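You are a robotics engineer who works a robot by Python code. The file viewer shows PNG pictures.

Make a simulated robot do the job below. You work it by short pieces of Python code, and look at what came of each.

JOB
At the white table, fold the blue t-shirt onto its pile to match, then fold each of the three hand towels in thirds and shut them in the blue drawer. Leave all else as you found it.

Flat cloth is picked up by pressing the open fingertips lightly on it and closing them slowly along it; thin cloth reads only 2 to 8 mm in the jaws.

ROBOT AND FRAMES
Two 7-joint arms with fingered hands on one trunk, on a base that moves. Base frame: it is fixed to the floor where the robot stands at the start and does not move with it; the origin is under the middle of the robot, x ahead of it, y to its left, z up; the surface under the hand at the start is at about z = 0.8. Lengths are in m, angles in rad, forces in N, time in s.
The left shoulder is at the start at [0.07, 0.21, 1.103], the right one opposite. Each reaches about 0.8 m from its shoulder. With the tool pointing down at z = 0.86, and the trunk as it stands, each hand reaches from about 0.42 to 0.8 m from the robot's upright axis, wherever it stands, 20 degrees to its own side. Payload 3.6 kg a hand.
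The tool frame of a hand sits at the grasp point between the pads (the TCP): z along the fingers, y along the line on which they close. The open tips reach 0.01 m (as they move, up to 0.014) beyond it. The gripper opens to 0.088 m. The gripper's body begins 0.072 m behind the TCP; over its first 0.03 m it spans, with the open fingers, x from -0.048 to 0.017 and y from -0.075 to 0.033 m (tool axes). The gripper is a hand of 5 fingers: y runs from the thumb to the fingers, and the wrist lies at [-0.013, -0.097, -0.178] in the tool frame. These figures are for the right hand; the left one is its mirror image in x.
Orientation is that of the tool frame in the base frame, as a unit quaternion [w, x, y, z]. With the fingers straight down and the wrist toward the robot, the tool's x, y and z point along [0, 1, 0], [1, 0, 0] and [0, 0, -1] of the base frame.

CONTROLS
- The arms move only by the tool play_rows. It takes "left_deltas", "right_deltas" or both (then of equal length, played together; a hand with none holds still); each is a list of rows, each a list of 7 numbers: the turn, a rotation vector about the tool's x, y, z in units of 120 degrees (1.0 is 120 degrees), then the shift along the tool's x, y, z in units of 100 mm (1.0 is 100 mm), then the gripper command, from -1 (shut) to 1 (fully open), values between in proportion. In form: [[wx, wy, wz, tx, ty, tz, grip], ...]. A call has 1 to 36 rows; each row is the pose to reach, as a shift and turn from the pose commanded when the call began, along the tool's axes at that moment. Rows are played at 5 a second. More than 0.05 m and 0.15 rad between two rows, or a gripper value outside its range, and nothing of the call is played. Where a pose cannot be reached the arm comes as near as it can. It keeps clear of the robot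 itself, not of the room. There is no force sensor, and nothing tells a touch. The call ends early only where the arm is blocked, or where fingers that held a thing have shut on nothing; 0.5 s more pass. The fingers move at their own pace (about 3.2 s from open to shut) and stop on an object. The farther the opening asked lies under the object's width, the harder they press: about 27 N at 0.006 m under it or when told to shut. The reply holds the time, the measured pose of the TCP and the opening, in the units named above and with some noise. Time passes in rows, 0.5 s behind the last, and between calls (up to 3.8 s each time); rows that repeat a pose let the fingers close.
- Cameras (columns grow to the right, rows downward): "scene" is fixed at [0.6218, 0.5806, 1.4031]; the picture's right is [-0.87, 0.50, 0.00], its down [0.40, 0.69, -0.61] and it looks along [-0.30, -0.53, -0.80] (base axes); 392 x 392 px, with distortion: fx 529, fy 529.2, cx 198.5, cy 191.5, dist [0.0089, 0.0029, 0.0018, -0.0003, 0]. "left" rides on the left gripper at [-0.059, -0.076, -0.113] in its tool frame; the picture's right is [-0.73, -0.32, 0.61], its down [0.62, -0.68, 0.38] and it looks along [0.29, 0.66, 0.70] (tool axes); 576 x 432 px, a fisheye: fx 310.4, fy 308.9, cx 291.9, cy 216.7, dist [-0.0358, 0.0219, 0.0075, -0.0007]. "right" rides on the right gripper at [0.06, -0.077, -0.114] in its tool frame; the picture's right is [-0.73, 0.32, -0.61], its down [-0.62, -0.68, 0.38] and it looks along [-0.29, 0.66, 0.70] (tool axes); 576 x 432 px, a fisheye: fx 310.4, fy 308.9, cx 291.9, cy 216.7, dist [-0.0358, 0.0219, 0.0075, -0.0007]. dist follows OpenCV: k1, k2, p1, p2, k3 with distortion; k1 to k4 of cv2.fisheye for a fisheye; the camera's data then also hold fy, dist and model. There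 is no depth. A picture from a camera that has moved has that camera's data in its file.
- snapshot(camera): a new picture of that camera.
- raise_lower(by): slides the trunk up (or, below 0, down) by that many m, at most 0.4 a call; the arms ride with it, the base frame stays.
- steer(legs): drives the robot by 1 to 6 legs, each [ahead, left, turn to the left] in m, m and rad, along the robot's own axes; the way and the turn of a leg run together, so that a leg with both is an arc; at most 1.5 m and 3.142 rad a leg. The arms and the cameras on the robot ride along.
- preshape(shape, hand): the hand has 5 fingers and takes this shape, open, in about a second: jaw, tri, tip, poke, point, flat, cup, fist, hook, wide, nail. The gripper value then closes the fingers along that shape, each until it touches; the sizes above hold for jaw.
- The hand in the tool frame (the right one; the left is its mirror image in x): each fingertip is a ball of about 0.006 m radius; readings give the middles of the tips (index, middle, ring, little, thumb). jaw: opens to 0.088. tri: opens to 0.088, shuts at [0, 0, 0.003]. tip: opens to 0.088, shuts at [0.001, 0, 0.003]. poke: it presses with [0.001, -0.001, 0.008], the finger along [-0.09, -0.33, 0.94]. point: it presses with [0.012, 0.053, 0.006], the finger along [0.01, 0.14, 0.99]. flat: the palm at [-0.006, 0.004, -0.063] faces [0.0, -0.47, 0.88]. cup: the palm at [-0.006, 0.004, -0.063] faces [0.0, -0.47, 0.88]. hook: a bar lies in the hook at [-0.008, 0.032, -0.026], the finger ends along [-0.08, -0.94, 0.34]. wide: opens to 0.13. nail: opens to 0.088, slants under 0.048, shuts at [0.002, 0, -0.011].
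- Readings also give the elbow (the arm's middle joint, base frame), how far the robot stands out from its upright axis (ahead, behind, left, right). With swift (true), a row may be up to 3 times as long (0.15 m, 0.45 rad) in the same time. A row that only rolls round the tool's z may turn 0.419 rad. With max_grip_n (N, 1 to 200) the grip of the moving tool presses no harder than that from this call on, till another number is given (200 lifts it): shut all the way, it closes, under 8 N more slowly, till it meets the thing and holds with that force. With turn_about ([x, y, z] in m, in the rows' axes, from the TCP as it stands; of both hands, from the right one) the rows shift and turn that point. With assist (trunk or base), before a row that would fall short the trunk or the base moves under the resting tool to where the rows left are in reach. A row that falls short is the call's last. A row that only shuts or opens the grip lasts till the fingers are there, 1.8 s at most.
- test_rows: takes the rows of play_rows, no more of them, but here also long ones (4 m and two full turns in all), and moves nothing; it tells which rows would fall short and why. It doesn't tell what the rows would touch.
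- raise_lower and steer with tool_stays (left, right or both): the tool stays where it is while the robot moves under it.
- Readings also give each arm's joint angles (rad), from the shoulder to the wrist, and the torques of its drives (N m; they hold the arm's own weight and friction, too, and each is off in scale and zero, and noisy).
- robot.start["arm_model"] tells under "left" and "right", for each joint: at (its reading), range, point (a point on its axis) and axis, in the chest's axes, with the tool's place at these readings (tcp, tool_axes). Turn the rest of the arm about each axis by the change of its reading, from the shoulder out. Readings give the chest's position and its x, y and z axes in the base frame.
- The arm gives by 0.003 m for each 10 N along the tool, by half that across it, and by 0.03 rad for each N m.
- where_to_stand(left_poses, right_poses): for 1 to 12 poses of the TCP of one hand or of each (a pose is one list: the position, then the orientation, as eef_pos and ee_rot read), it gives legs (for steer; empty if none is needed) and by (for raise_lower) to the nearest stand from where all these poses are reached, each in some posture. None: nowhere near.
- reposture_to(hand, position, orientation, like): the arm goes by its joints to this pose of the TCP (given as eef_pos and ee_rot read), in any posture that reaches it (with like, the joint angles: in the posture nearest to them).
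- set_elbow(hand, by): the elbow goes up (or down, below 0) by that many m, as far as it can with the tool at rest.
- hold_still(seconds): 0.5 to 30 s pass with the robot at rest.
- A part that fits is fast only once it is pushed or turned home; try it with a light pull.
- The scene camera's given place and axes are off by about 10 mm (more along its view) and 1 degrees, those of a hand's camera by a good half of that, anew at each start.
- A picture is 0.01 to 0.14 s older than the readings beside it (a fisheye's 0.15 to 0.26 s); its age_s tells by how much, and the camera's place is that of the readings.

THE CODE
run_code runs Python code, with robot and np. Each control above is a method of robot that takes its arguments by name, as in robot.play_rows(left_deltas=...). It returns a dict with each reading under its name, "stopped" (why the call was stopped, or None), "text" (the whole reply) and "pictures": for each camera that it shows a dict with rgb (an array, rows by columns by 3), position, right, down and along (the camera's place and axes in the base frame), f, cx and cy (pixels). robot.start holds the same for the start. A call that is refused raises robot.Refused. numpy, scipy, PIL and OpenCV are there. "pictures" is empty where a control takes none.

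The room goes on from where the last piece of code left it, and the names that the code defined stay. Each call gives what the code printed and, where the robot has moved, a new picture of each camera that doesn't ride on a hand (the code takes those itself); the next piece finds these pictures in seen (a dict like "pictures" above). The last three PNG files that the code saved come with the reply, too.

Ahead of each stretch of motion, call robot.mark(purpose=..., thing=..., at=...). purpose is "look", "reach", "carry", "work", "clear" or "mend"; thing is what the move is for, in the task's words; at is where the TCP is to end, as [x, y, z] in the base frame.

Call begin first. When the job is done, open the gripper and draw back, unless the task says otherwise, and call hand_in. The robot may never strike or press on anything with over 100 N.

Request:
begin()

```text
The code runs in /workdir/runs/start0.
time: 0.0
left_eef_pos: [0.3562, 0.4066, 0.9416]
left_ee_rot: [0.0, 0.708, 0.706, -0.001]
left_opening: 0.0876
left_shape: jaw
left_fingertips: [[-0.0052, 0.049, 0.0014], [0.0087, 0.05, 0.0032], [0.0231, 0.0515, 0.0], [0.0363, 0.0473, -0.0162], [0.0003, -0.0502, 0.0013]]
left_joint angles: [0.293, 2.363, -0.756, 2.367, 1.433, -0.248, 0.705]
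left_joint torques: [3.07, 8.27, 3.9, -1.68, 0.0, 0.38, 0.0]
left_elbow: [0.031, 0.44, 1.305]
right_eef_pos: [0.4673, 0.0789, 0.9673]
right_ee_rot: [-0.001, 0.708, 0.707, -0.001]
right_opening: 0.0876
right_shape: jaw
right_fingertips: [[0.0053, 0.0497, 0.0021], [-0.0097, 0.0507, 0.0028], [-0.0229, 0.0503, -0.0003], [-0.0361, 0.048, -0.0159], [0.0003, -0.0505, 0.0013]]
right_joint angles: [2.175, 0.047, -2.009, 1.843, 1.403, -1.161, 1.841]
right_joint torques: [11.86, 2.68, 4.67, -3.01, -0.39, -0.09, 0.02]
right_elbow: [0.33, -0.199, 1.268]
trunk travel left (down, up): [-0.639, 0.301]
robot x, y, heading: [-0.0013, -0.0026, -0.005]
stands out: [0.53, 0.27, 0.52, 0.27]
chest position: [0.0021, 0.0018, 1.1032]
chest axes: [[1.0, -0.0001, -0.0019], [0.0001, 1.0, -0.0016], [0.0019, 0.0016, 1.0]]
at 0 s; pictures: scene
```

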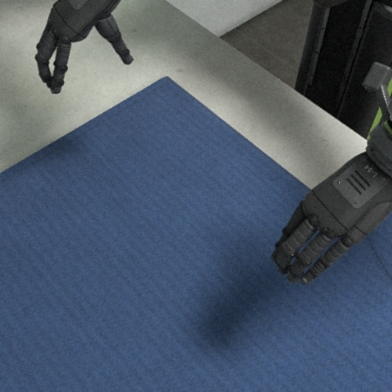

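```python
from PIL import Image
import json
print({k:v for k,v in robot.start.items() if k not in('pictures','text')})
def save(p,name,scale=1):
    im=Image.fromarray(p['rgb'])
    if scale!=1: im=im.resize((int(im.width*scale),int(im.height*scale)),Image.LANCZOS)
    im.save(name)
P={}
for c in ['left','right','scene']:
    r=robot.snapshot(camera=c)
    P[c]=r['pictures'][c]
    print({k:v for k,v in P[c].items() if k!='rgb'})
    save(P[c],c+'.png',2)
```

```text
{'stopped': None, 'time': 0.0, 'left_eef_pos': [0.3562, 0.4066, 0.9416], 'left_ee_rot': [0.0, 0.708, 0.706, -0.001], 'left_opening': 0.0876, 'left_shape': 'jaw', 'left_fingertips': [[-0.0052, 0.049, 0.0014], [0.0087, 0.05, 0.0032], [0.0231, 0.0515, 0.0], [0.0363, 0.0473, -0.0162], [0.0003, -0.0502, 0.0013]], 'left_joint angles': [0.293, 2.363, -0.756, 2.367, 1.433, -0.248, 0.705], 'left_joint torques': [3.07, 8.27, 3.9, -1.68, 0.0, 0.38, 0.0], 'left_elbow': [0.031, 0.44, 1.305], 'right_eef_pos': [0.4673, 0.0789, 0.9673], 'right_ee_rot': [-0.001, 0.708, 0.707, -0.001], 'right_opening': 0.0876, 'right_shape': 'jaw', 'right_fingertips': [[0.0053, 0.0497, 0.0021], [-0.0097, 0.0507, 0.0028], [-0.0229, 0.0503, -0.0003], [-0.0361, 0.048, -0.0159], [0.0003, -0.0505, 0.0013]], 'right_joint angles': [2.175, 0.047, -2.009, 1.843, 1.403, -1.161, 1.841], 'right_joint torques': [11.86, 2.68, 4.67, -3.01, -0.39, -0.09, 0.02], 'right_elbow': [0.33, -0.199, 1.268], 'trunk travel left (down, up)': [-0.639, 0.301], 'robot x, y, heading': [-0.0013, -0.0026, -0.005], 'stands out': [0.53, 0.27, 0.52, 0.27], 'chest position': [0.0021, 0.0018, 1.1032], 'chest axes': [[1.0, -0.0001, -0.0019], [0.0001, 1.0, -0.0016], [0.0019, 0.0016, 1.0]], 'arm_model': {'left': {'at': [0.29322, 2.36248, -0.75555, 2.36614, 1.43274, -0.24836, 0.70476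], 'range': [[-1.15192, 2.96706], [-0.40143, 2.56563], [-2.56563, 2.56563], [0.03491, 2.51327], [-2.86234, 2.86234], [-1.41372, 1.41372], [-3.00197, 3.00197]], 'point': [[0.0679, 0.1406, 0.0005], [0.0679, 0.2085, 0.0006], [0.0489, 0.2731, 0.0634], [0.0288, 0.4379, 0.2026], [0.1103, 0.4475, 0.1497], [0.2555, 0.416, 0.0188], [0.2887, 0.4161, -0.025]], 'axis': [[0.0, -1.0, -0.0016], [0.9568, -0.0005, 0.2909], [0.207, -0.7015, -0.6819], [-0.5073, 0.519, -0.6879], [-0.7334, 0.1591, 0.6609], [-0.5179, -0.7604, -0.3918], [-0.6028, -0.0006, 0.7979]], 'slides': [False, False, False, False, False, False, False], 'tcp': [0.3526, 0.4036, -0.1589], 'tool_axes': [[0.0013, 1.0, 0.0017], [1.0, -0.0013, 0.0012], [0.0012, 0.0017, -1.0]]}, 'right': {'at': [2.17555, 0.04782, -2.008, 1.84272, 1.4029, -1.16117, 1.84115], 'range': [[-1.15192, 2.96706], [-0.40143, 2.56563], [-2.56563, 2.56563], [0.03491, 2.51327], [-2.86234, 2.86234], [-1.41372, 1.41372], [-3.00197, 3.00197]], 'point': [[0.0679, -0.1442, 0.0], [0.0679, -0.2121, -0.0001], [0.1434, -0.2166, 0.0523], [0.3277, -0.2007, 0.1652], [0.3572, -0.1125, 0.1355], [0.3664, 0.0628, 0.0439], [0.3996, 0.0629, 0.0]], 'axis': [[0.0, -1.0, -0.0016], [0.5701, 0.0013, -0.8216], [0.8207, -0.0487, 0.5693], [-0.4998, 0.4218, 0.7565], [0.0465, 0.8852, -0.4628], [0.7692, 0.2639, 0.582], [0.6031, 0.0012, -0.7977]], 'slides': [False, False, False, False, False, False, False], 'tcp': [0.4636, 0.0758, -0.1337], 'tool_axes': [[0.0019, 1.0, 0.003], [1.0, -0.002, 0.0016], [0.0016, 0.003, -1.0]]}}}
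{'position': array([0.2799, 0.3474, 1.0548]), 'right': array([-0.3252, -0.7267, -0.6051]), 'down': array([-0.6811,  0.6239, -0.3832]), 'along': array([ 0.656 ,  0.2875, -0.6979]), 'f': 310.4, 'cx': 291.9, 'cy': 216.7, 'fy': 308.9, 'dist': array([-0.0358,  0.0219,  0.0075, -0.0007]), 'model': 'fisheye', 'age_s': 0.251}
{'position': array([0.3911, 0.1393, 1.0812]), 'right': array([ 0.3222, -0.7262,  0.6073]), 'down': array([-0.6832, -0.6225, -0.3818]), 'along': array([ 0.6553, -0.2919, -0.6967]), 'f': 310.4, 'cx': 291.9, 'cy': 216.7, 'fy': 308.9, 'dist': array([-0.0358,  0.0219,  0.0075, -0.0007]), 'model': 'fisheye', 'age_s': 0.212}
{'position': array([0.6218, 0.5806, 1.4031]), 'right': array([-0.8673,  0.4978,  0.    ]), 'down': array([ 0.3959,  0.6898, -0.6062]), 'along': array([-0.3017, -0.5257, -0.7953]), 'f': 529.0, 'cx': 198.5, 'cy': 191.5, 'fy': 529.2, 'dist': array([ 0.0089,  0.0029,  0.0018, -0.0003,  0.    ]), 'model': 'radial', 'age_s': 0.031}
at 0 s; pictures: left.png, right.png, scene.png
```

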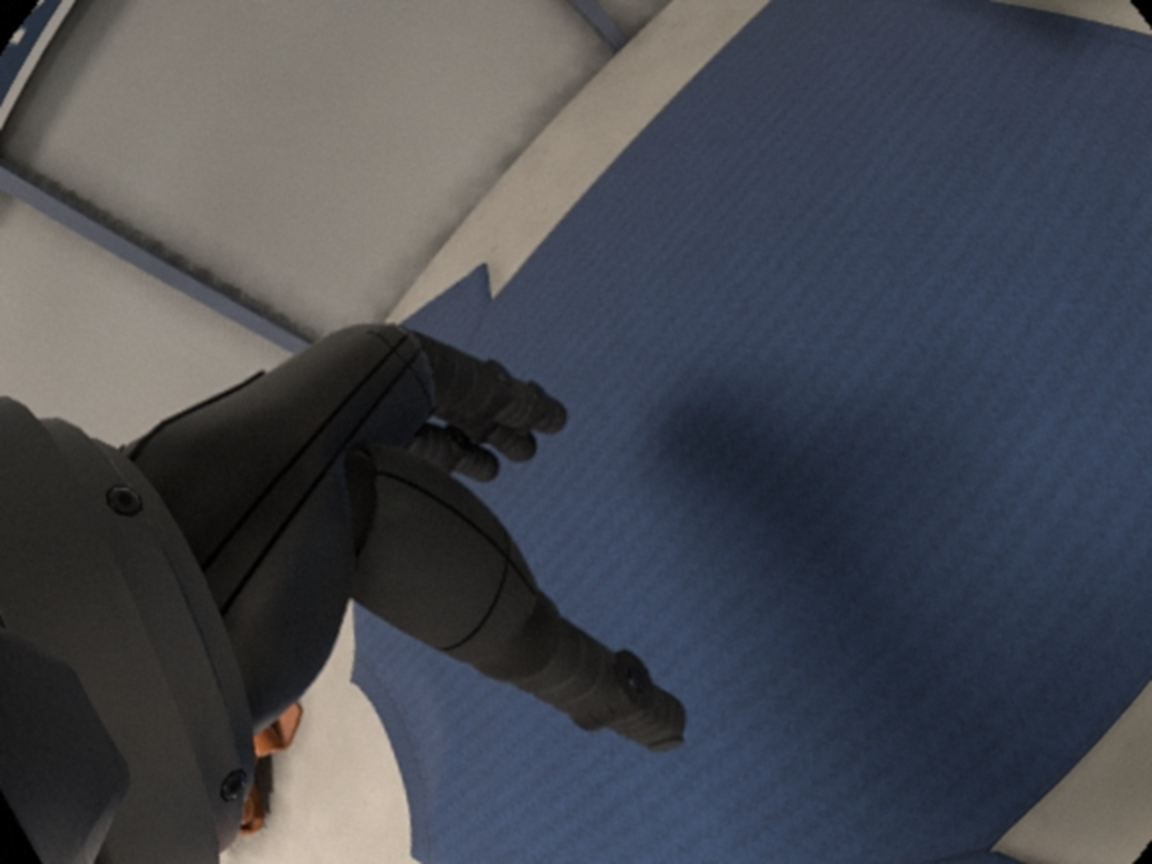

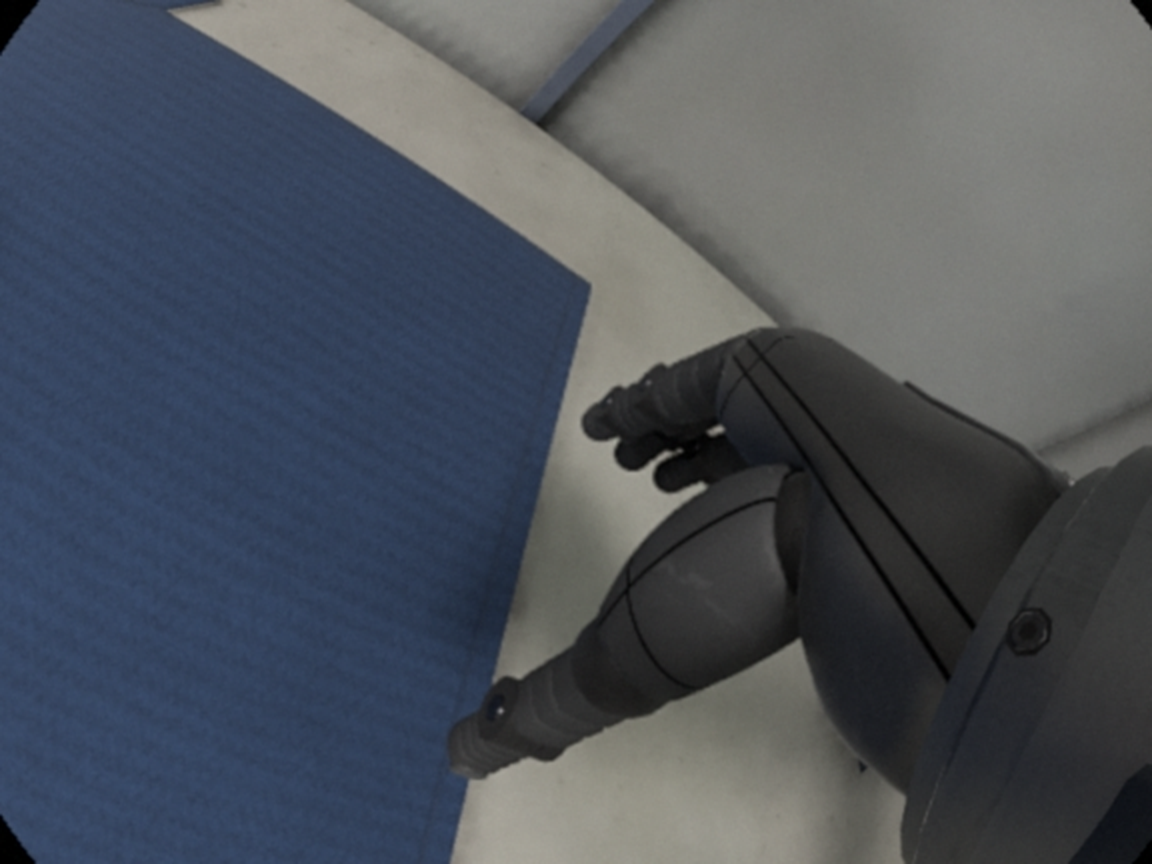

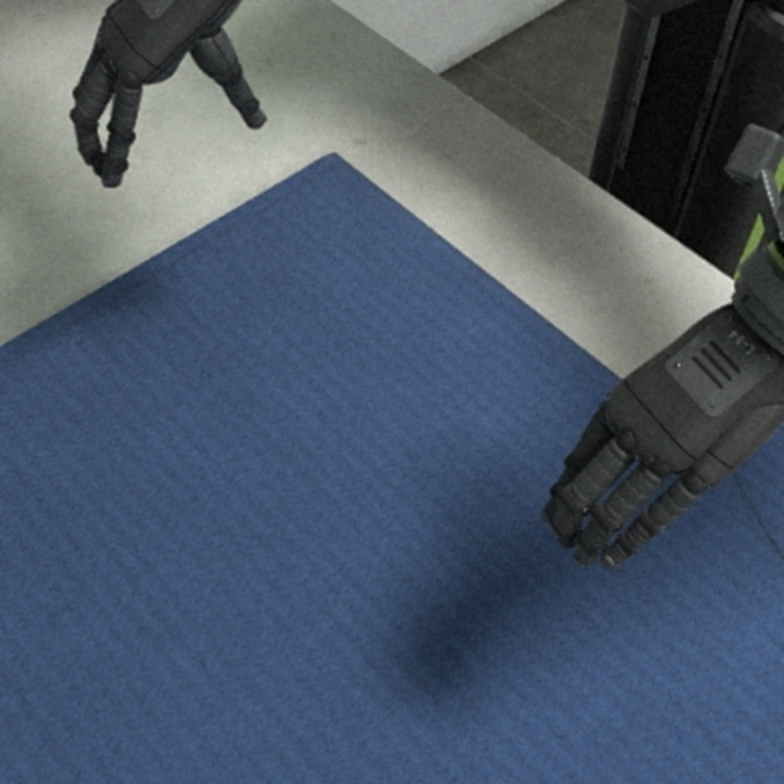

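```python
import cv2
from scipy.spatial.transform import Rotation as Rot
def proj(p,X):
    X=np.asarray(X,float); d=X-p['position']
    x=d@p['right']; y=d@p['down']; z=d@p['along']
    k=p['dist']
    if p['model']=='fisheye':
        r=np.hypot(x,y); th=np.arctan2(r,z)
        td=th*(1+k[0]*th**2+k[1]*th**4+k[2]*th**6+k[3]*th**8)
        s=td/np.maximum(r,1e-9)
        u=p['cx']+p['f']*x*s; v=p['cy']+p['fy']*y*s
        ok=th<1.25
    else:
        zz=np.maximum(z,1e-6); a=x/zz;b=y/zz;r2=a*a+b*b
        rad=1+k[0]*r2+k[1]*r2**2+k[4]*r2**3
        u=p['cx']+p['f']*(a*rad+2*k[2]*a*b+k[3]*(r2+2*a*a)); v=p['cy']+p['fy']*(b*rad+k[2]*(r2+2*b*b)+2*k[3]*a*b)
        ok=(z>0)&(r2<1)
    return u,v,ok
def ray(p,u,v):
    K=np.array([[p['f'],0,p['cx']],[0,p['fy'],p['cy']],[0,0,1.]])
    k=np.array(p['dist'],float)
    if p['model']=='fisheye':
        a=(u-p['cx'])/p['f'];b=(v-p['cy'])/p['fy'];td=np.hypot(a,b);th=td
        for i in range(30):
            th=th-(th*(1+k[0]*th**2+k[1]*th**4+k[2]*th**6+k[3]*th**8)-td)/(1+3*k[0]*th**2+5*k[1]*th**4+7*k[2]*th**6+9*k[3]*th**8)
        s=np.sin(th)/max(td,1e-9); c=np.array([a*s,b*s,np.cos(th)])
    else:
        a,b=cv2.undistortPoints(np.array([[[u,v]]],float),K,k)[0,0]; c=np.array([a,b,1.]);c/=np.linalg.norm(c)
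    return c[0]*p['right']+c[1]*p['down']+c[2]*p['along']
def hit(p,u,v,z=0.8):
    d=ray(p,u,v); t=(z-p['position'][2])/d[2]; return p['position']+t*d
def tri(obs):
    A=np.zeros((3,3));b=np.zeros(3)
    for p,u,v in obs:
        d=ray(p,u,v);M=np.eye(3)-np.outer(d,d);A+=M;b+=M@p['position']
    X=np.linalg.solve(A,b)
    res=[np.linalg.norm(np.cross(X-p['position'],ray(p,u,v))) for p,u,v in obs]
    return X,res
def ortho(p,xr=(0.1,1.0),yr=(-0.6,1.0),z=0.8,res=0.0015,grid=0.1,gain=1.0):
    xs=np.arange(xr[1],xr[0],-res); ys=np.arange(yr[1],yr[0],-res)
    Y,X=np.meshgrid(ys,xs); W=np.stack([X,Y,np.full_like(X,z)],-1)
    u,v,ok=proj(p,W)
    im=cv2.remap(p['rgb'],u.astype(np.float32),v.astype(np.float32),cv2.INTER_CUBIC); im[~ok]=0
    im=np.clip(im*gain,0,255).astype(np.uint8)
    if grid:
        ov=im.copy()
        for gx in np.arange(np.ceil(xr[0]/grid)*grid,xr[1],grid):
            r=int(round((xr[1]-gx)/res)); cv2.line(ov,(0,r),(im.shape[1],r),(255,255,0),1)
        for gy in np.arange(np.ceil(yr[0]/grid)*grid,yr[1],grid):
            c=int(round((yr[1]-gy)/res)); cv2.line(ov,(c,0),(c,im.shape[0]),(255,255,0),1)
        im=cv2.addWeighted(ov,0.3,im,0.7,0)
        for gx in np.arange(np.ceil(xr[0]/grid)*grid,xr[1],grid):
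            r=int(round((xr[1]-gx)/res)); cv2.putText(im,'%.2f'%gx,(2,r-2),0,0.4,(255,0,0),1)
        for gy in np.arange(np.ceil(yr[0]/grid)*grid,yr[1],grid):
            c=int(round((yr[1]-gy)/res)); cv2.putText(im,'%.2f'%gy,(c+2,12),0,0.4,(255,0,0),1)
    return im
def sv(im,name): Image.fromarray(im).save(name)
for c in P: sv(ortho(P[c],gain=1.3),'o_'+c+'.png')
P0=dict(P)
```

```text
at 0 s; pictures: o_left.png, o_right.png, o_scene.png
```

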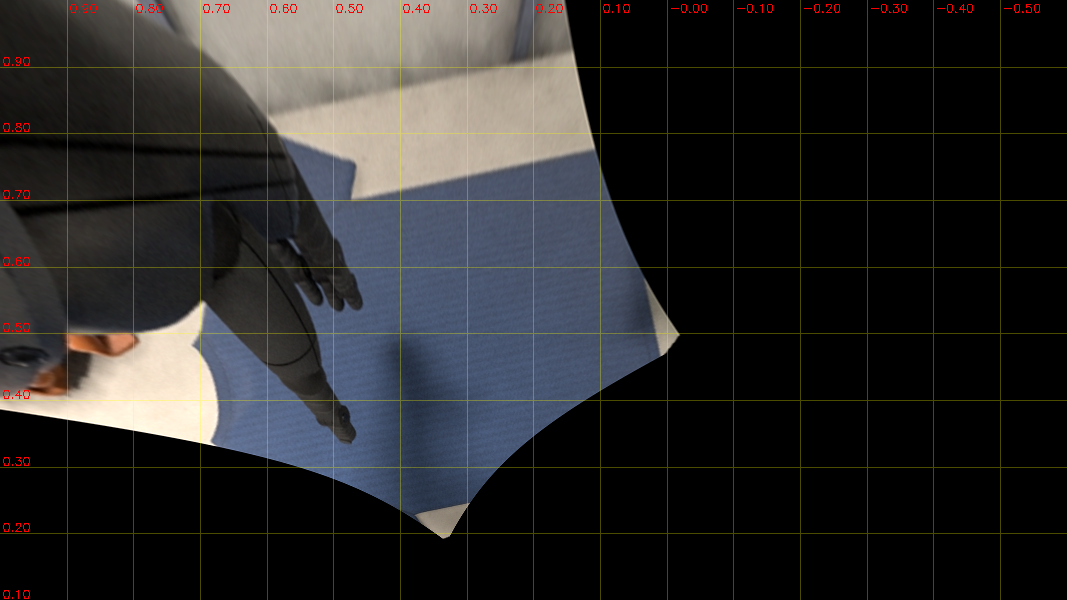

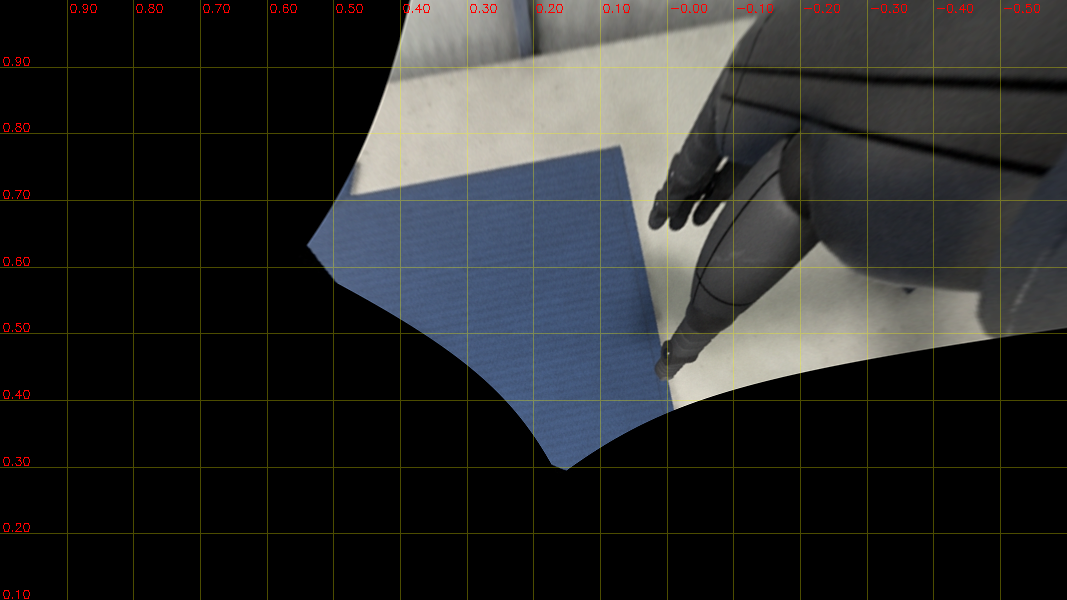

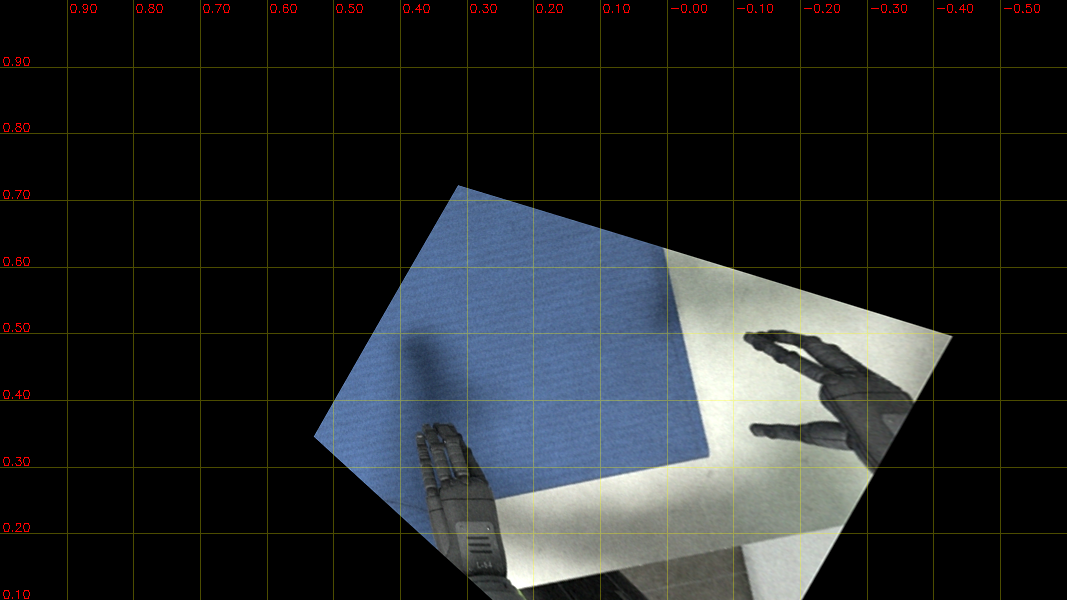

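```python
S={}   # last readings
CMD={}
def q2R(q): return Rot.from_quat([q[1],q[2],q[3],q[0]]).as_matrix()
def R2q(R):
    q=Rot.from_matrix(R).as_quat(); return [q[3],q[0],q[1],q[2]]
def upd(r,reset=True):
    S.update({k:v for k,v in r.items() if k not in('pictures','text')})
    if reset:
        for h in('left','right'):
            CMD[h]=[np.array(S[h+'_eef_pos']),q2R(S[h+'_ee_rot']),CMD[h][2] if h in CMD else 1.0]
    return r
upd(robot.start)
def show():
    print('t',S['time'],'stopped',S['stopped'],'base',S['robot x, y, heading'],'chest',S['chest position'])
    for h in('left','right'):
        print(h,S[h+'_eef_pos'],S[h+'_ee_rot'],'open',S[h+'_opening'],'q',S[h+'_joint angles'],'elbow',S[h+'_elbow'])
def snap(*cs):
    out=[]
    for c in cs:
        r=robot.snapshot(camera=c); P[c]=r['pictures'][c]; out.append(P[c]); ALL.append((c,P[c]))
    return out
ALL=[(c,P0[c]) for c in P0]
robot.mark(purpose='look',thing='the white table: pile, towels and drawer',at=[0.356,0.407,1.23])
upd(robot.raise_lower(by=0.29)); show()
snap('left','right')
save(P['left'],'left.png',2);save(P['right'],'right.png',2)
a=ortho(P['left'],xr=(-0.2,1.4),yr=(-1.2,1.6),res=0.003,gain=1.3,grid=0.2);b=ortho(P['right'],xr=(-0.2,1.4),yr=(-1.2,1.6),res=0.003,gain=1.3,grid=0.2)
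sv(np.vstack([a,b]),'o.png')
```

```text
t 4.0 stopped None base [-0.0013, -0.0026, -0.005] chest [0.0025, 0.0025, 1.3929]
left [0.3566, 0.4072, 1.2304] [0.0, 0.708, 0.706, -0.002] open 0.0876 q [0.293, 2.358, -0.756, 2.365, 1.429, -0.251, 0.707] elbow [0.031, 0.441, 1.594]
right [0.4676, 0.0791, 1.256] [-0.001, 0.708, 0.707, -0.002] open 0.0876 q [2.175, 0.047, -2.011, 1.843, 1.403, -1.159, 1.841] elbow [0.33, -0.199, 1.558]
at 4 s; pictures: scene, left.png, right.png, o.png
```

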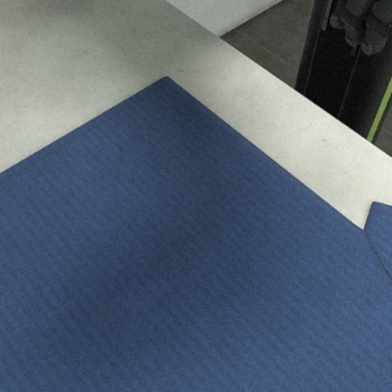

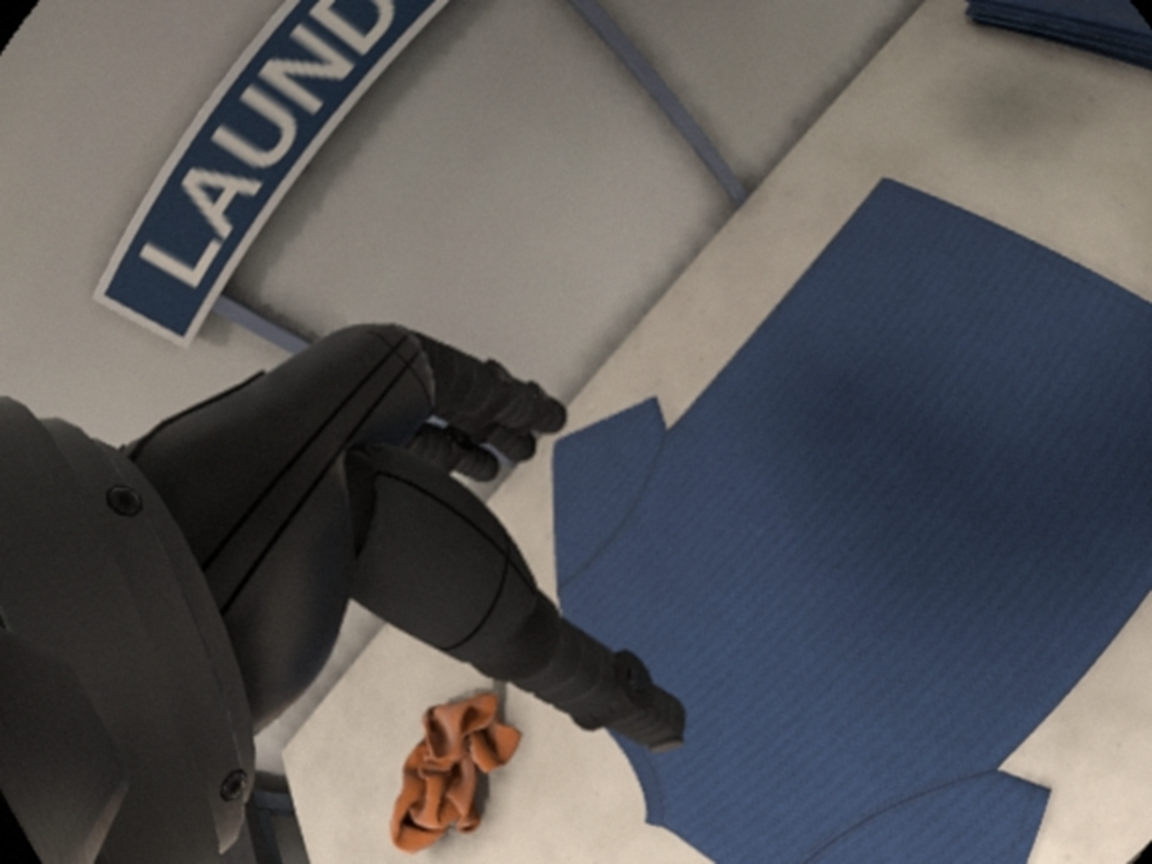

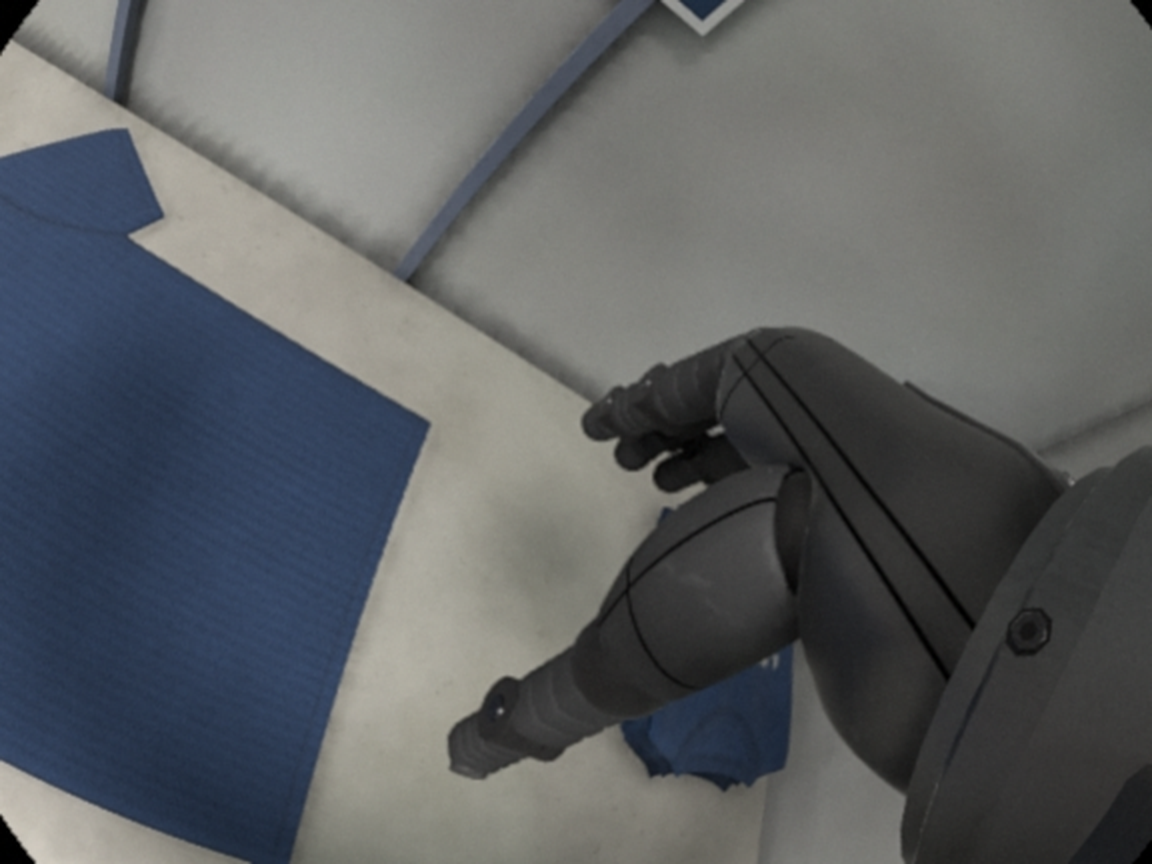

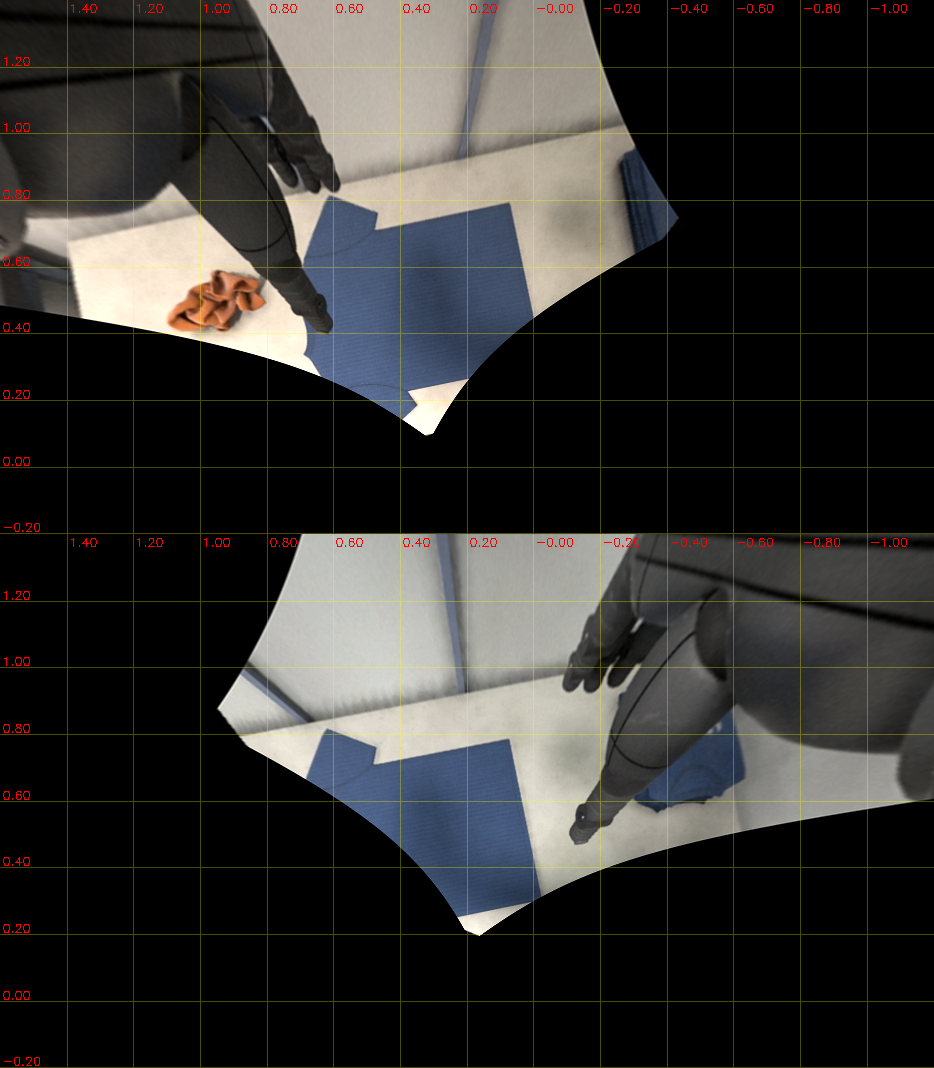

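```python
from scipy.spatial.transform import Slerp
RD=np.array([[0,1,0],[1,0,0],[0,0,-1.]]).T
def Rz(d): return Rot.from_euler('z',d,degrees=True).as_matrix()
def Ry(d): return Rot.from_euler('y',d,degrees=True).as_matrix()
def Rx(d): return Rot.from_euler('x',d,degrees=True).as_matrix()
def ori(yaw=0,pitch=0,roll=0):
    # yaw: heading of tool y; pitch>0: fingertips swing toward tool y (forward); roll>0: fingertips swing to the left of heading
    return Rz(yaw)@Ry(-pitch)@Rx(roll)@RD
def ang(A,B): return np.linalg.norm(Rot.from_matrix(A.T@B).as_rotvec())
def lerp(a,b,t):
    rv=Rot.from_matrix(a[1].T@b[1]).as_rotvec()
    return [a[0]+(b[0]-a[0])*t, a[1]@Rot.from_rotvec(rv*t).as_matrix(), a[2]+(b[2]-a[2])*t]
def nsteps(a,b,v,w): return max(1,int(np.ceil(max(np.linalg.norm(b[0]-a[0])/v,ang(a[1],b[1])/w)-1e-6)))
def W(p,R,g): return [np.array(p,float),R,float(g)]
def build(L=None,R=None,v=0.04,w=0.13,start=None):
    # L,R: lists of waypoints (equal length if both); v may be a list
    hs={h:x for h,x in(('left',L),('right',R)) if x is not None}
    cur={h:(start[h] if start else CMD[h]) for h in hs}; out={h:[] for h in hs}
    n=len(next(iter(hs.values())))
    for i in range(n):
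        vi=v[i] if isinstance(v,(list,tuple)) else v
        k=max(nsteps(cur[h],hs[h][i],vi,w) for h in hs)
        for h in hs:
            out[h]+=[lerp(cur[h],hs[h][i],(j+1)/k) for j in range(k)]; cur[h]=hs[h][i]
    return out
def rows(h,poses,base=None):
    p0,R0,_=base or CMD[h]
    return [list(map(float,np.r_[Rot.from_matrix(R0.T@R).as_rotvec()/np.radians(120),R0.T@(p-p0)/0.1,np.clip(g,-1,1)])) for p,R,g in poses]
def test(tr):
    kw={}
    for h in tr:
        ps=tr[h]
        if len(ps)>36: ps=[ps[i] for i in np.unique(np.linspace(0,len(ps)-1,36).round().astype(int))]
        kw[h+'_deltas']=rows(h,ps)
    r=robot.test_rows(**kw); print(r['text']); return r
def play(tr,**kw):
    n=len(next(iter(tr.values())))
    for i in range(0,n,36):
        r=robot.play_rows(**{h+'_deltas':rows(h,tr[h][i:i+36]) for h in tr},**kw)
        upd(r,False)
        for h in tr: CMD[h]=[x.copy() if hasattr(x,'copy') else x for x in tr[h][i:i+36][-1]]
        bad=r['stopped'] is not None or any(np.linalg.norm(CMD[h][0]-S[h+'_eef_pos'])>0.012 for h in tr)
        if bad:
            print('!!',r['text']); upd(r,True); return False
    return True
tr=build(L=[W([0.15,0.60,1.28],ori(95,20),1)],R=[W([0.50,-0.25,1.22],ori(-45,-5),1)])
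print(len(tr['left'])); test(tr)
```

```text
13
left hand would fall short: row 4, 5, 6, 7, 8, 9, 10, 11, 12, 13 (row 4: joint 4 at its end (1 is at the shoulder); short by 0.011 m and 0.07 rad; another posture of the arm reaches the last pose; with assist the robot looks for a place from which the rows are in reach)
left fingertips at the last pose, as now bent (base frame): [[0.149, 0.645, 1.297], [0.135, 0.645, 1.297], [0.121, 0.643, 1.299], [0.109, 0.634, 1.314], [0.152, 0.552, 1.264]]
right fingertips at the last pose, as now bent (base frame): [[0.537, -0.282, 1.215], [0.527, -0.293, 1.214], [0.518, -0.303, 1.217], [0.508, -0.311, 1.233], [0.463, -0.216, 1.225]]
at 4 s; pictures: scene
```

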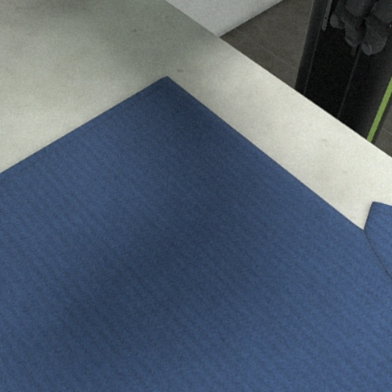

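```python
tr=build(L=[W([0.15,0.76,1.22],ori(95,20),1)],R=[W([0.50,-0.25,1.22],ori(-45,-5),1)])
r=test(tr); print(r.keys())
```

```text
every row is in reach
left fingertips at the last pose, as now bent (base frame): [[0.149, 0.805, 1.238], [0.135, 0.805, 1.237], [0.121, 0.803, 1.24], [0.109, 0.794, 1.254], [0.152, 0.712, 1.204]]
right fingertips at the last pose, as now bent (base frame): [[0.537, -0.282, 1.215], [0.527, -0.293, 1.214], [0.518, -0.303, 1.217], [0.508, -0.311, 1.233], [0.463, -0.216, 1.225]]
dict_keys(['stopped', 'text', 'every row is in reach', 'left fingertips at the last pose, as now bent (base frame)', 'right fingertips at the last pose, as now bent (base frame)', 'pictures'])
at 4 s; pictures: scene
```

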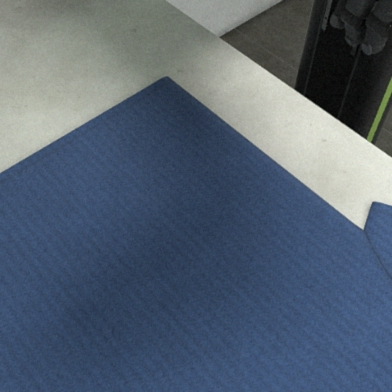

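```python
robot.mark(purpose='look',thing='the pile, the hand towels and the blue drawer',at=[0.50,-0.25,1.22])
play(tr); show()
snap('left','right')
save(P['left'],'left.png',2);save(P['right'],'right.png',2)
sv(ortho(P['right'],xr=(0.2,1.2),yr=(-0.9,0.3),res=0.0012,gain=1.5,grid=0.1),'o.png')
```

```text
t 7.9 stopped None base [-0.0013, -0.0026, -0.005] chest [0.0016, 0.0013, 1.3939]
left [0.1482, 0.758, 1.2224] [-0.007, -0.041, 0.984, 0.173] open 0.0876 q [1.007, 2.26, -1.539, 1.866, 0.654, -1.023, 1.833] elbow [-0.075, 0.465, 1.487]
right [0.4986, -0.2513, 1.2217] [-0.04, 0.923, 0.382, -0.015] open 0.0876 q [2.29, 0.763, -2.424, 2.049, 1.335, -1.267, 1.995] elbow [0.261, -0.409, 1.532]
at 8 s; pictures: scene, left.png, right.png, o.png
```

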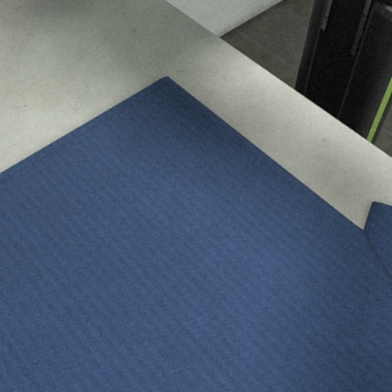

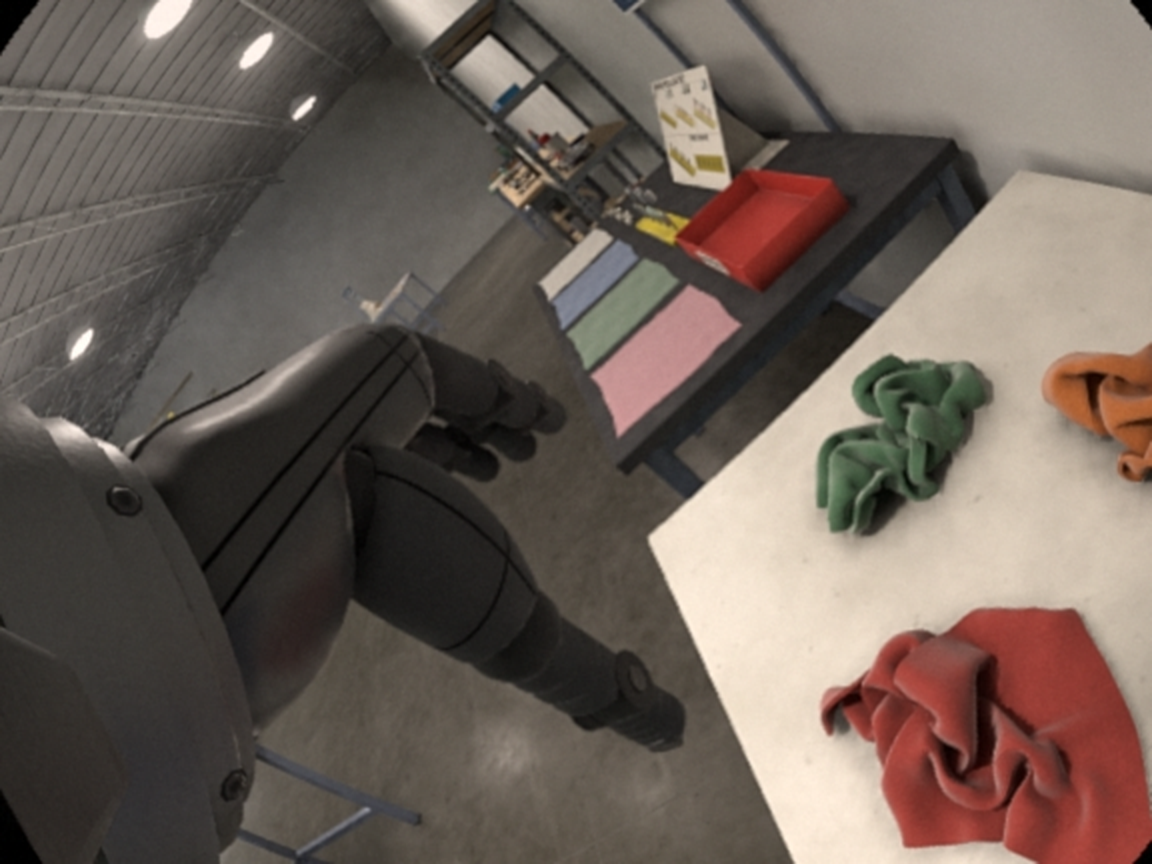

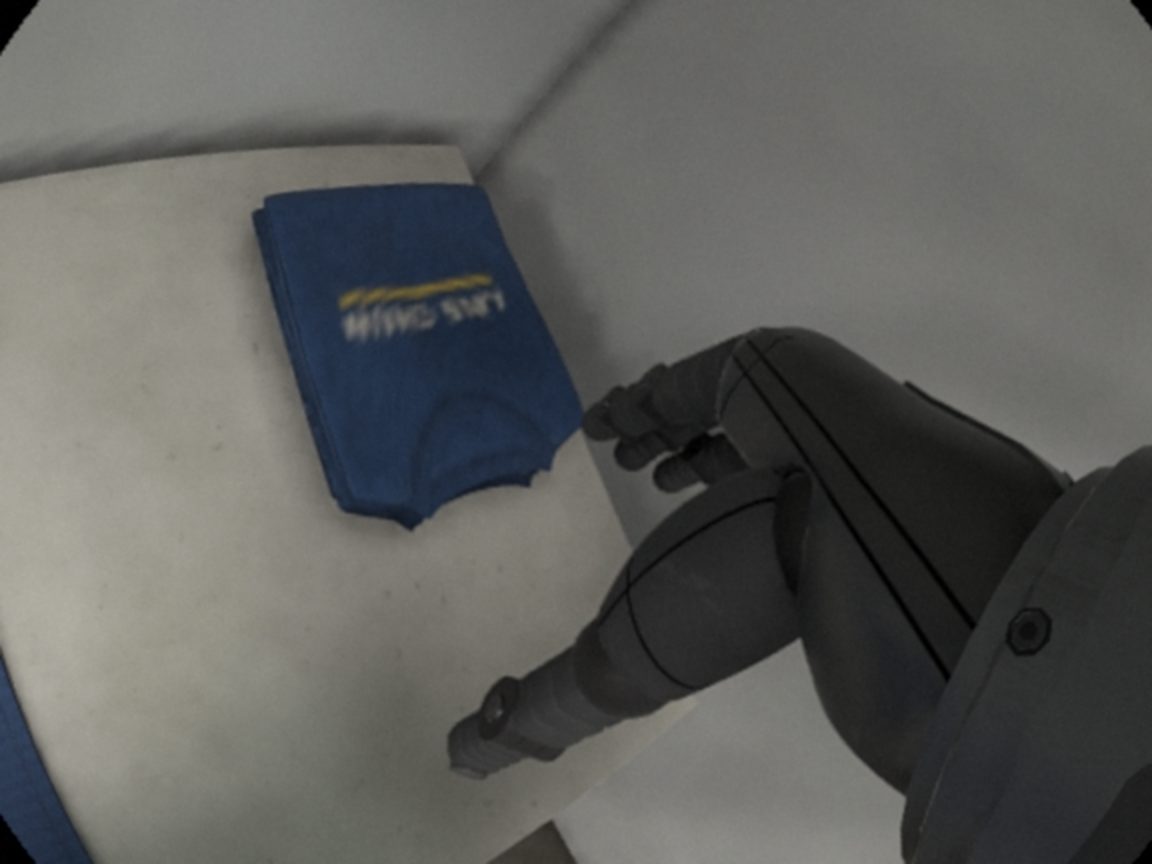

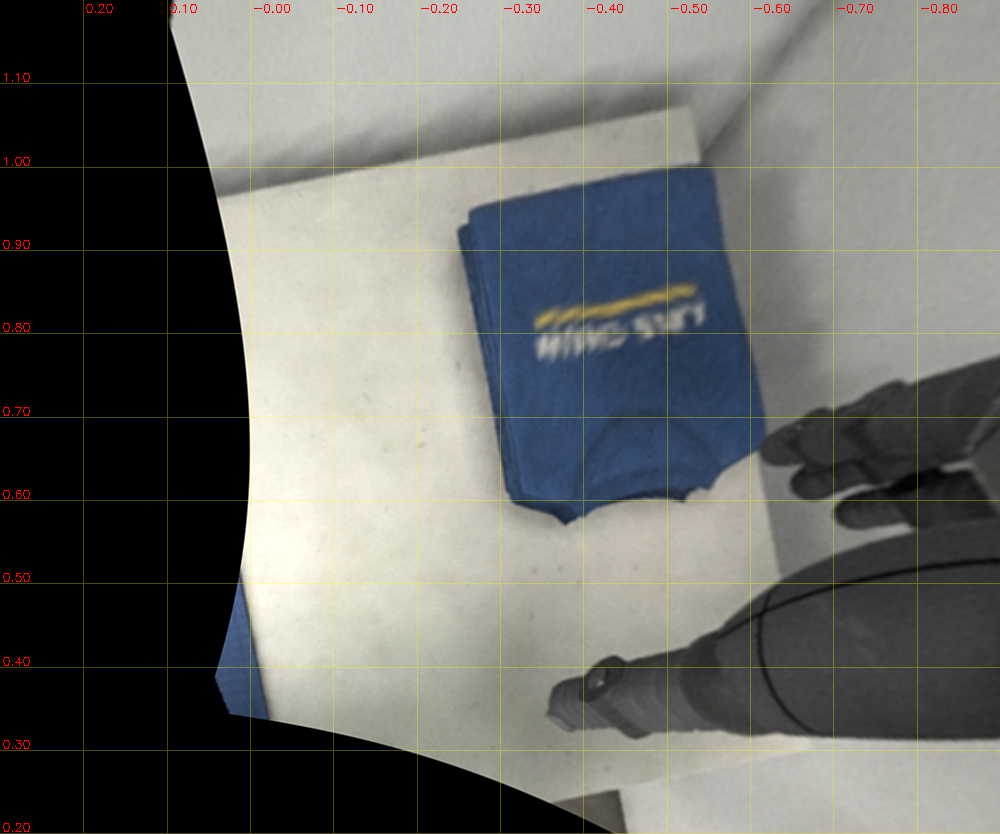

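```python
def persp(p,az,el,fov=60,size=(1000,800),gain=1.3):
    a,e=np.radians(az),np.radians(el)
    f=np.array([np.cos(e)*np.cos(a),np.cos(e)*np.sin(a),np.sin(e)]);r=np.array([np.sin(a),-np.cos(a),0]);d=np.cross(f,r)
    F=size[0]/2/np.tan(np.radians(fov/2))
    U,V=np.meshgrid(np.arange(size[0])-size[0]/2,np.arange(size[1])-size[1]/2)
    X=p['position']+f+U[...,None]/F*r+V[...,None]/F*d
    u,v,ok=proj(p,X)
    im=cv2.remap(p['rgb'],u.astype(np.float32),v.astype(np.float32),cv2.INTER_CUBIC); im[~ok]=0
    return np.clip(im*gain,0,255).astype(np.uint8)
PL2=P['left'];PR2=P['right']
sv(ortho(P['left'],xr=(-0.4,1.0),yr=(0.5,3.0),res=0.002,gain=1.3,grid=0.2),'o.png')
sv(persp(P['left'],95,-15,50),'a.png')
sv(persp(P['left'],110,-25,110),'b.png')
```

```text
at 8 s; pictures: o.png, a.png, b.png
```

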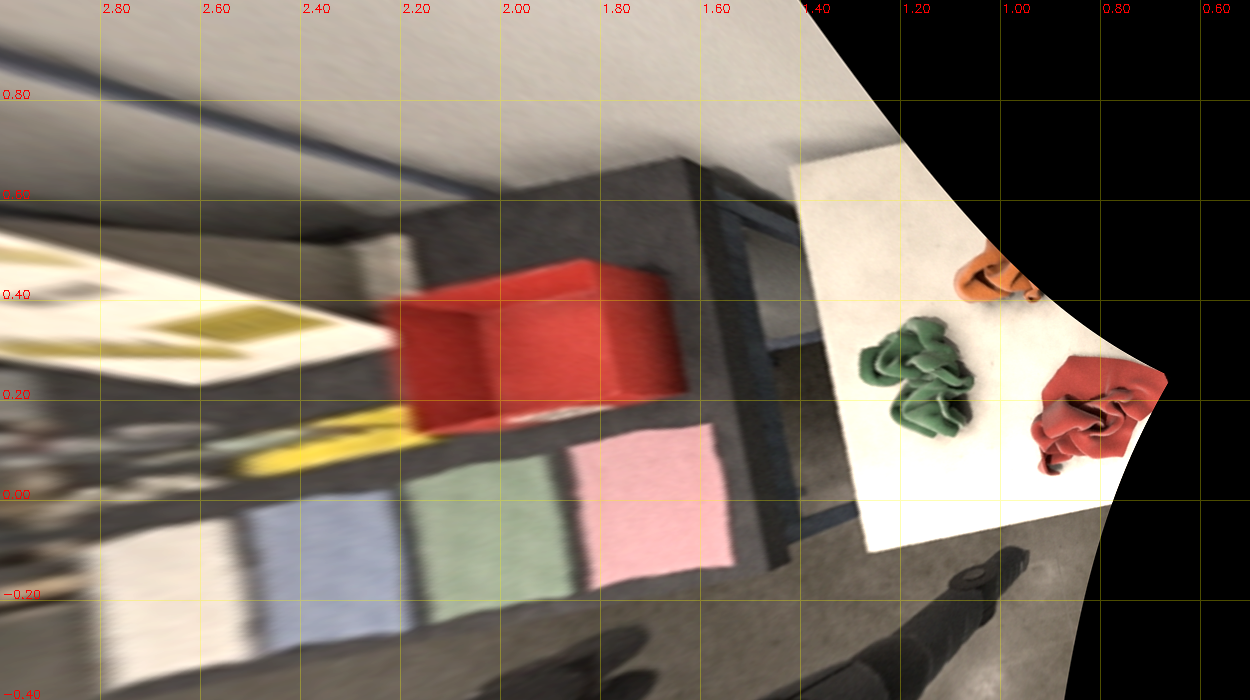

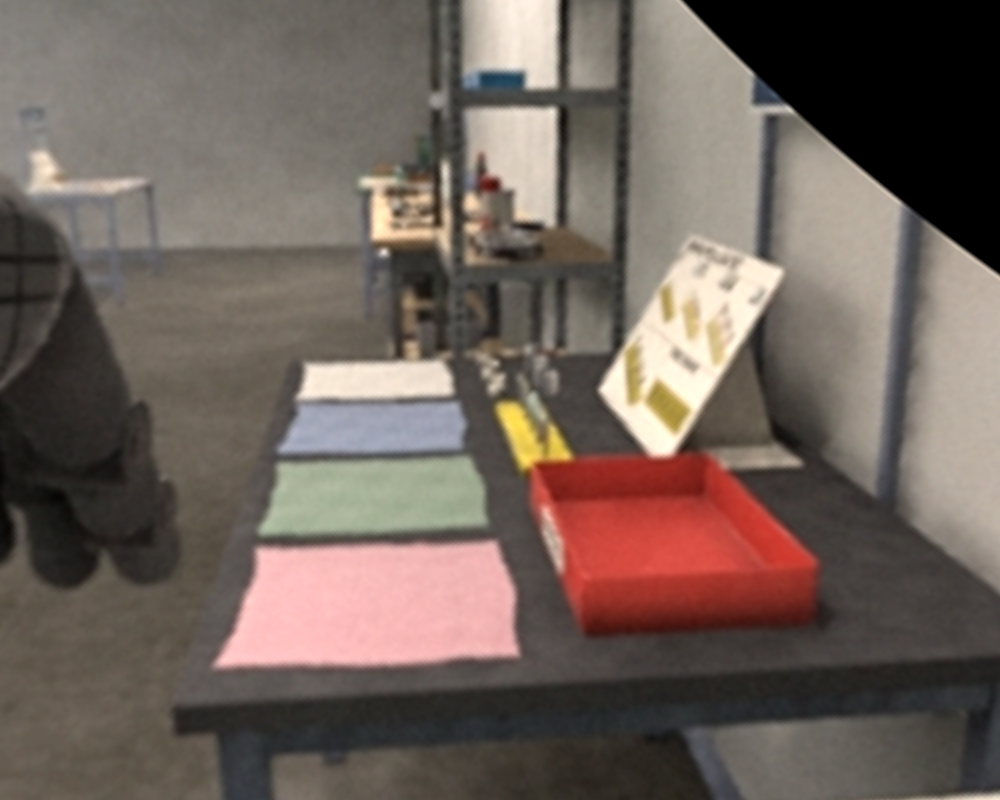

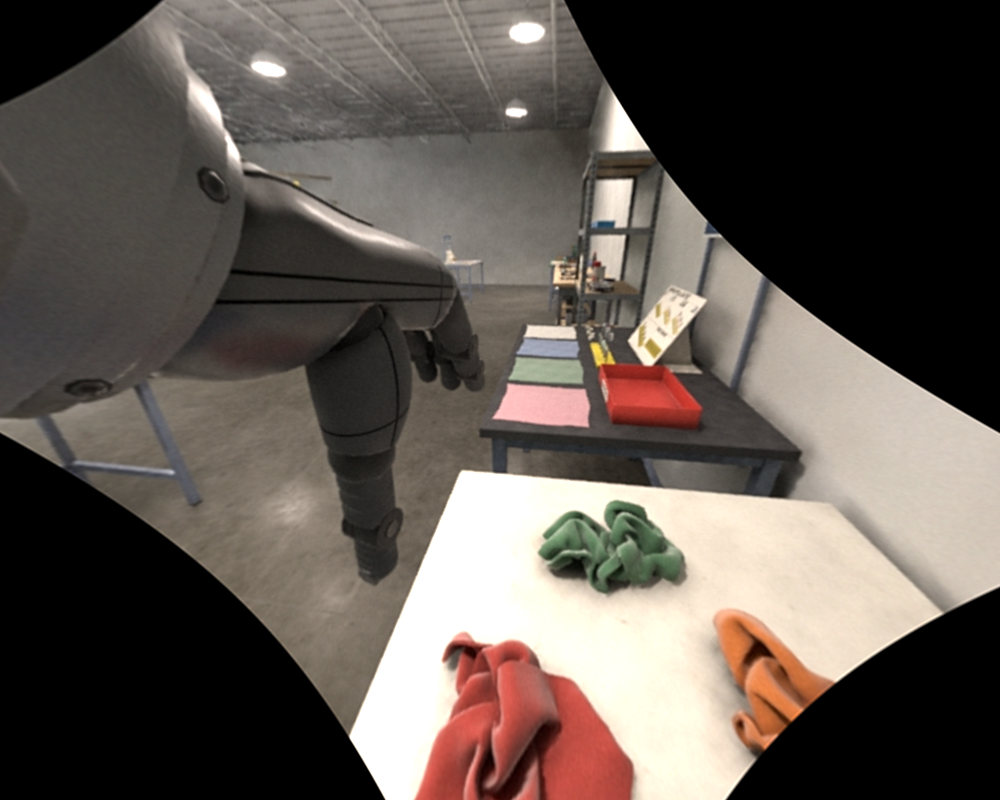

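```python
tr=build(L=[W([-0.10,0.74,1.24],ori(135,20),1),W([-0.30,0.60,1.26],ori(170,20),1)])
r=test(tr)
```

```text
every row is in reach
left fingertips at the last pose, as now bent (base frame): [[-0.347, 0.61, 1.276], [-0.351, 0.597, 1.276], [-0.352, 0.583, 1.279], [-0.347, 0.569, 1.293], [-0.256, 0.589, 1.244]]
at 8 s; pictures: scene
```

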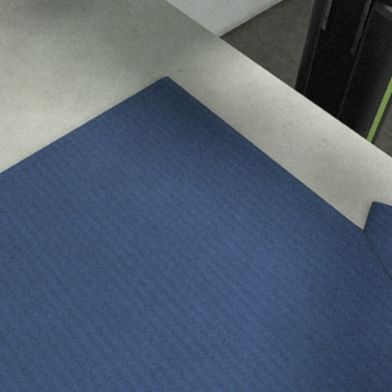

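```python
robot.mark(purpose='look',thing='the blue drawer and the room behind',at=[-0.30,0.60,1.26])
play(tr); show()
snap('left'); PL3=P['left']
save(P['left'],'left.png',2)
sv(persp(P['left'],170,-25,110),'b.png')
```

```text
t 12.0 stopped None base [-0.0013, -0.0026, -0.005] chest [0.0011, 0.001, 1.3936]
left [-0.3021, 0.5975, 1.2613] [-0.109, -0.633, 0.755, 0.132] open 0.0876 q [0.192, 2.414, -2.34, 1.813, 1.487, -0.415, 2.445] elbow [0.009, 0.43, 1.601]
right [0.4984, -0.2516, 1.2217] [-0.04, 0.923, 0.382, -0.015] open 0.0876 q [2.29, 0.763, -2.424, 2.049, 1.335, -1.269, 1.993] elbow [0.261, -0.409, 1.532]
at 12 s; pictures: scene, left.png, b.png
```

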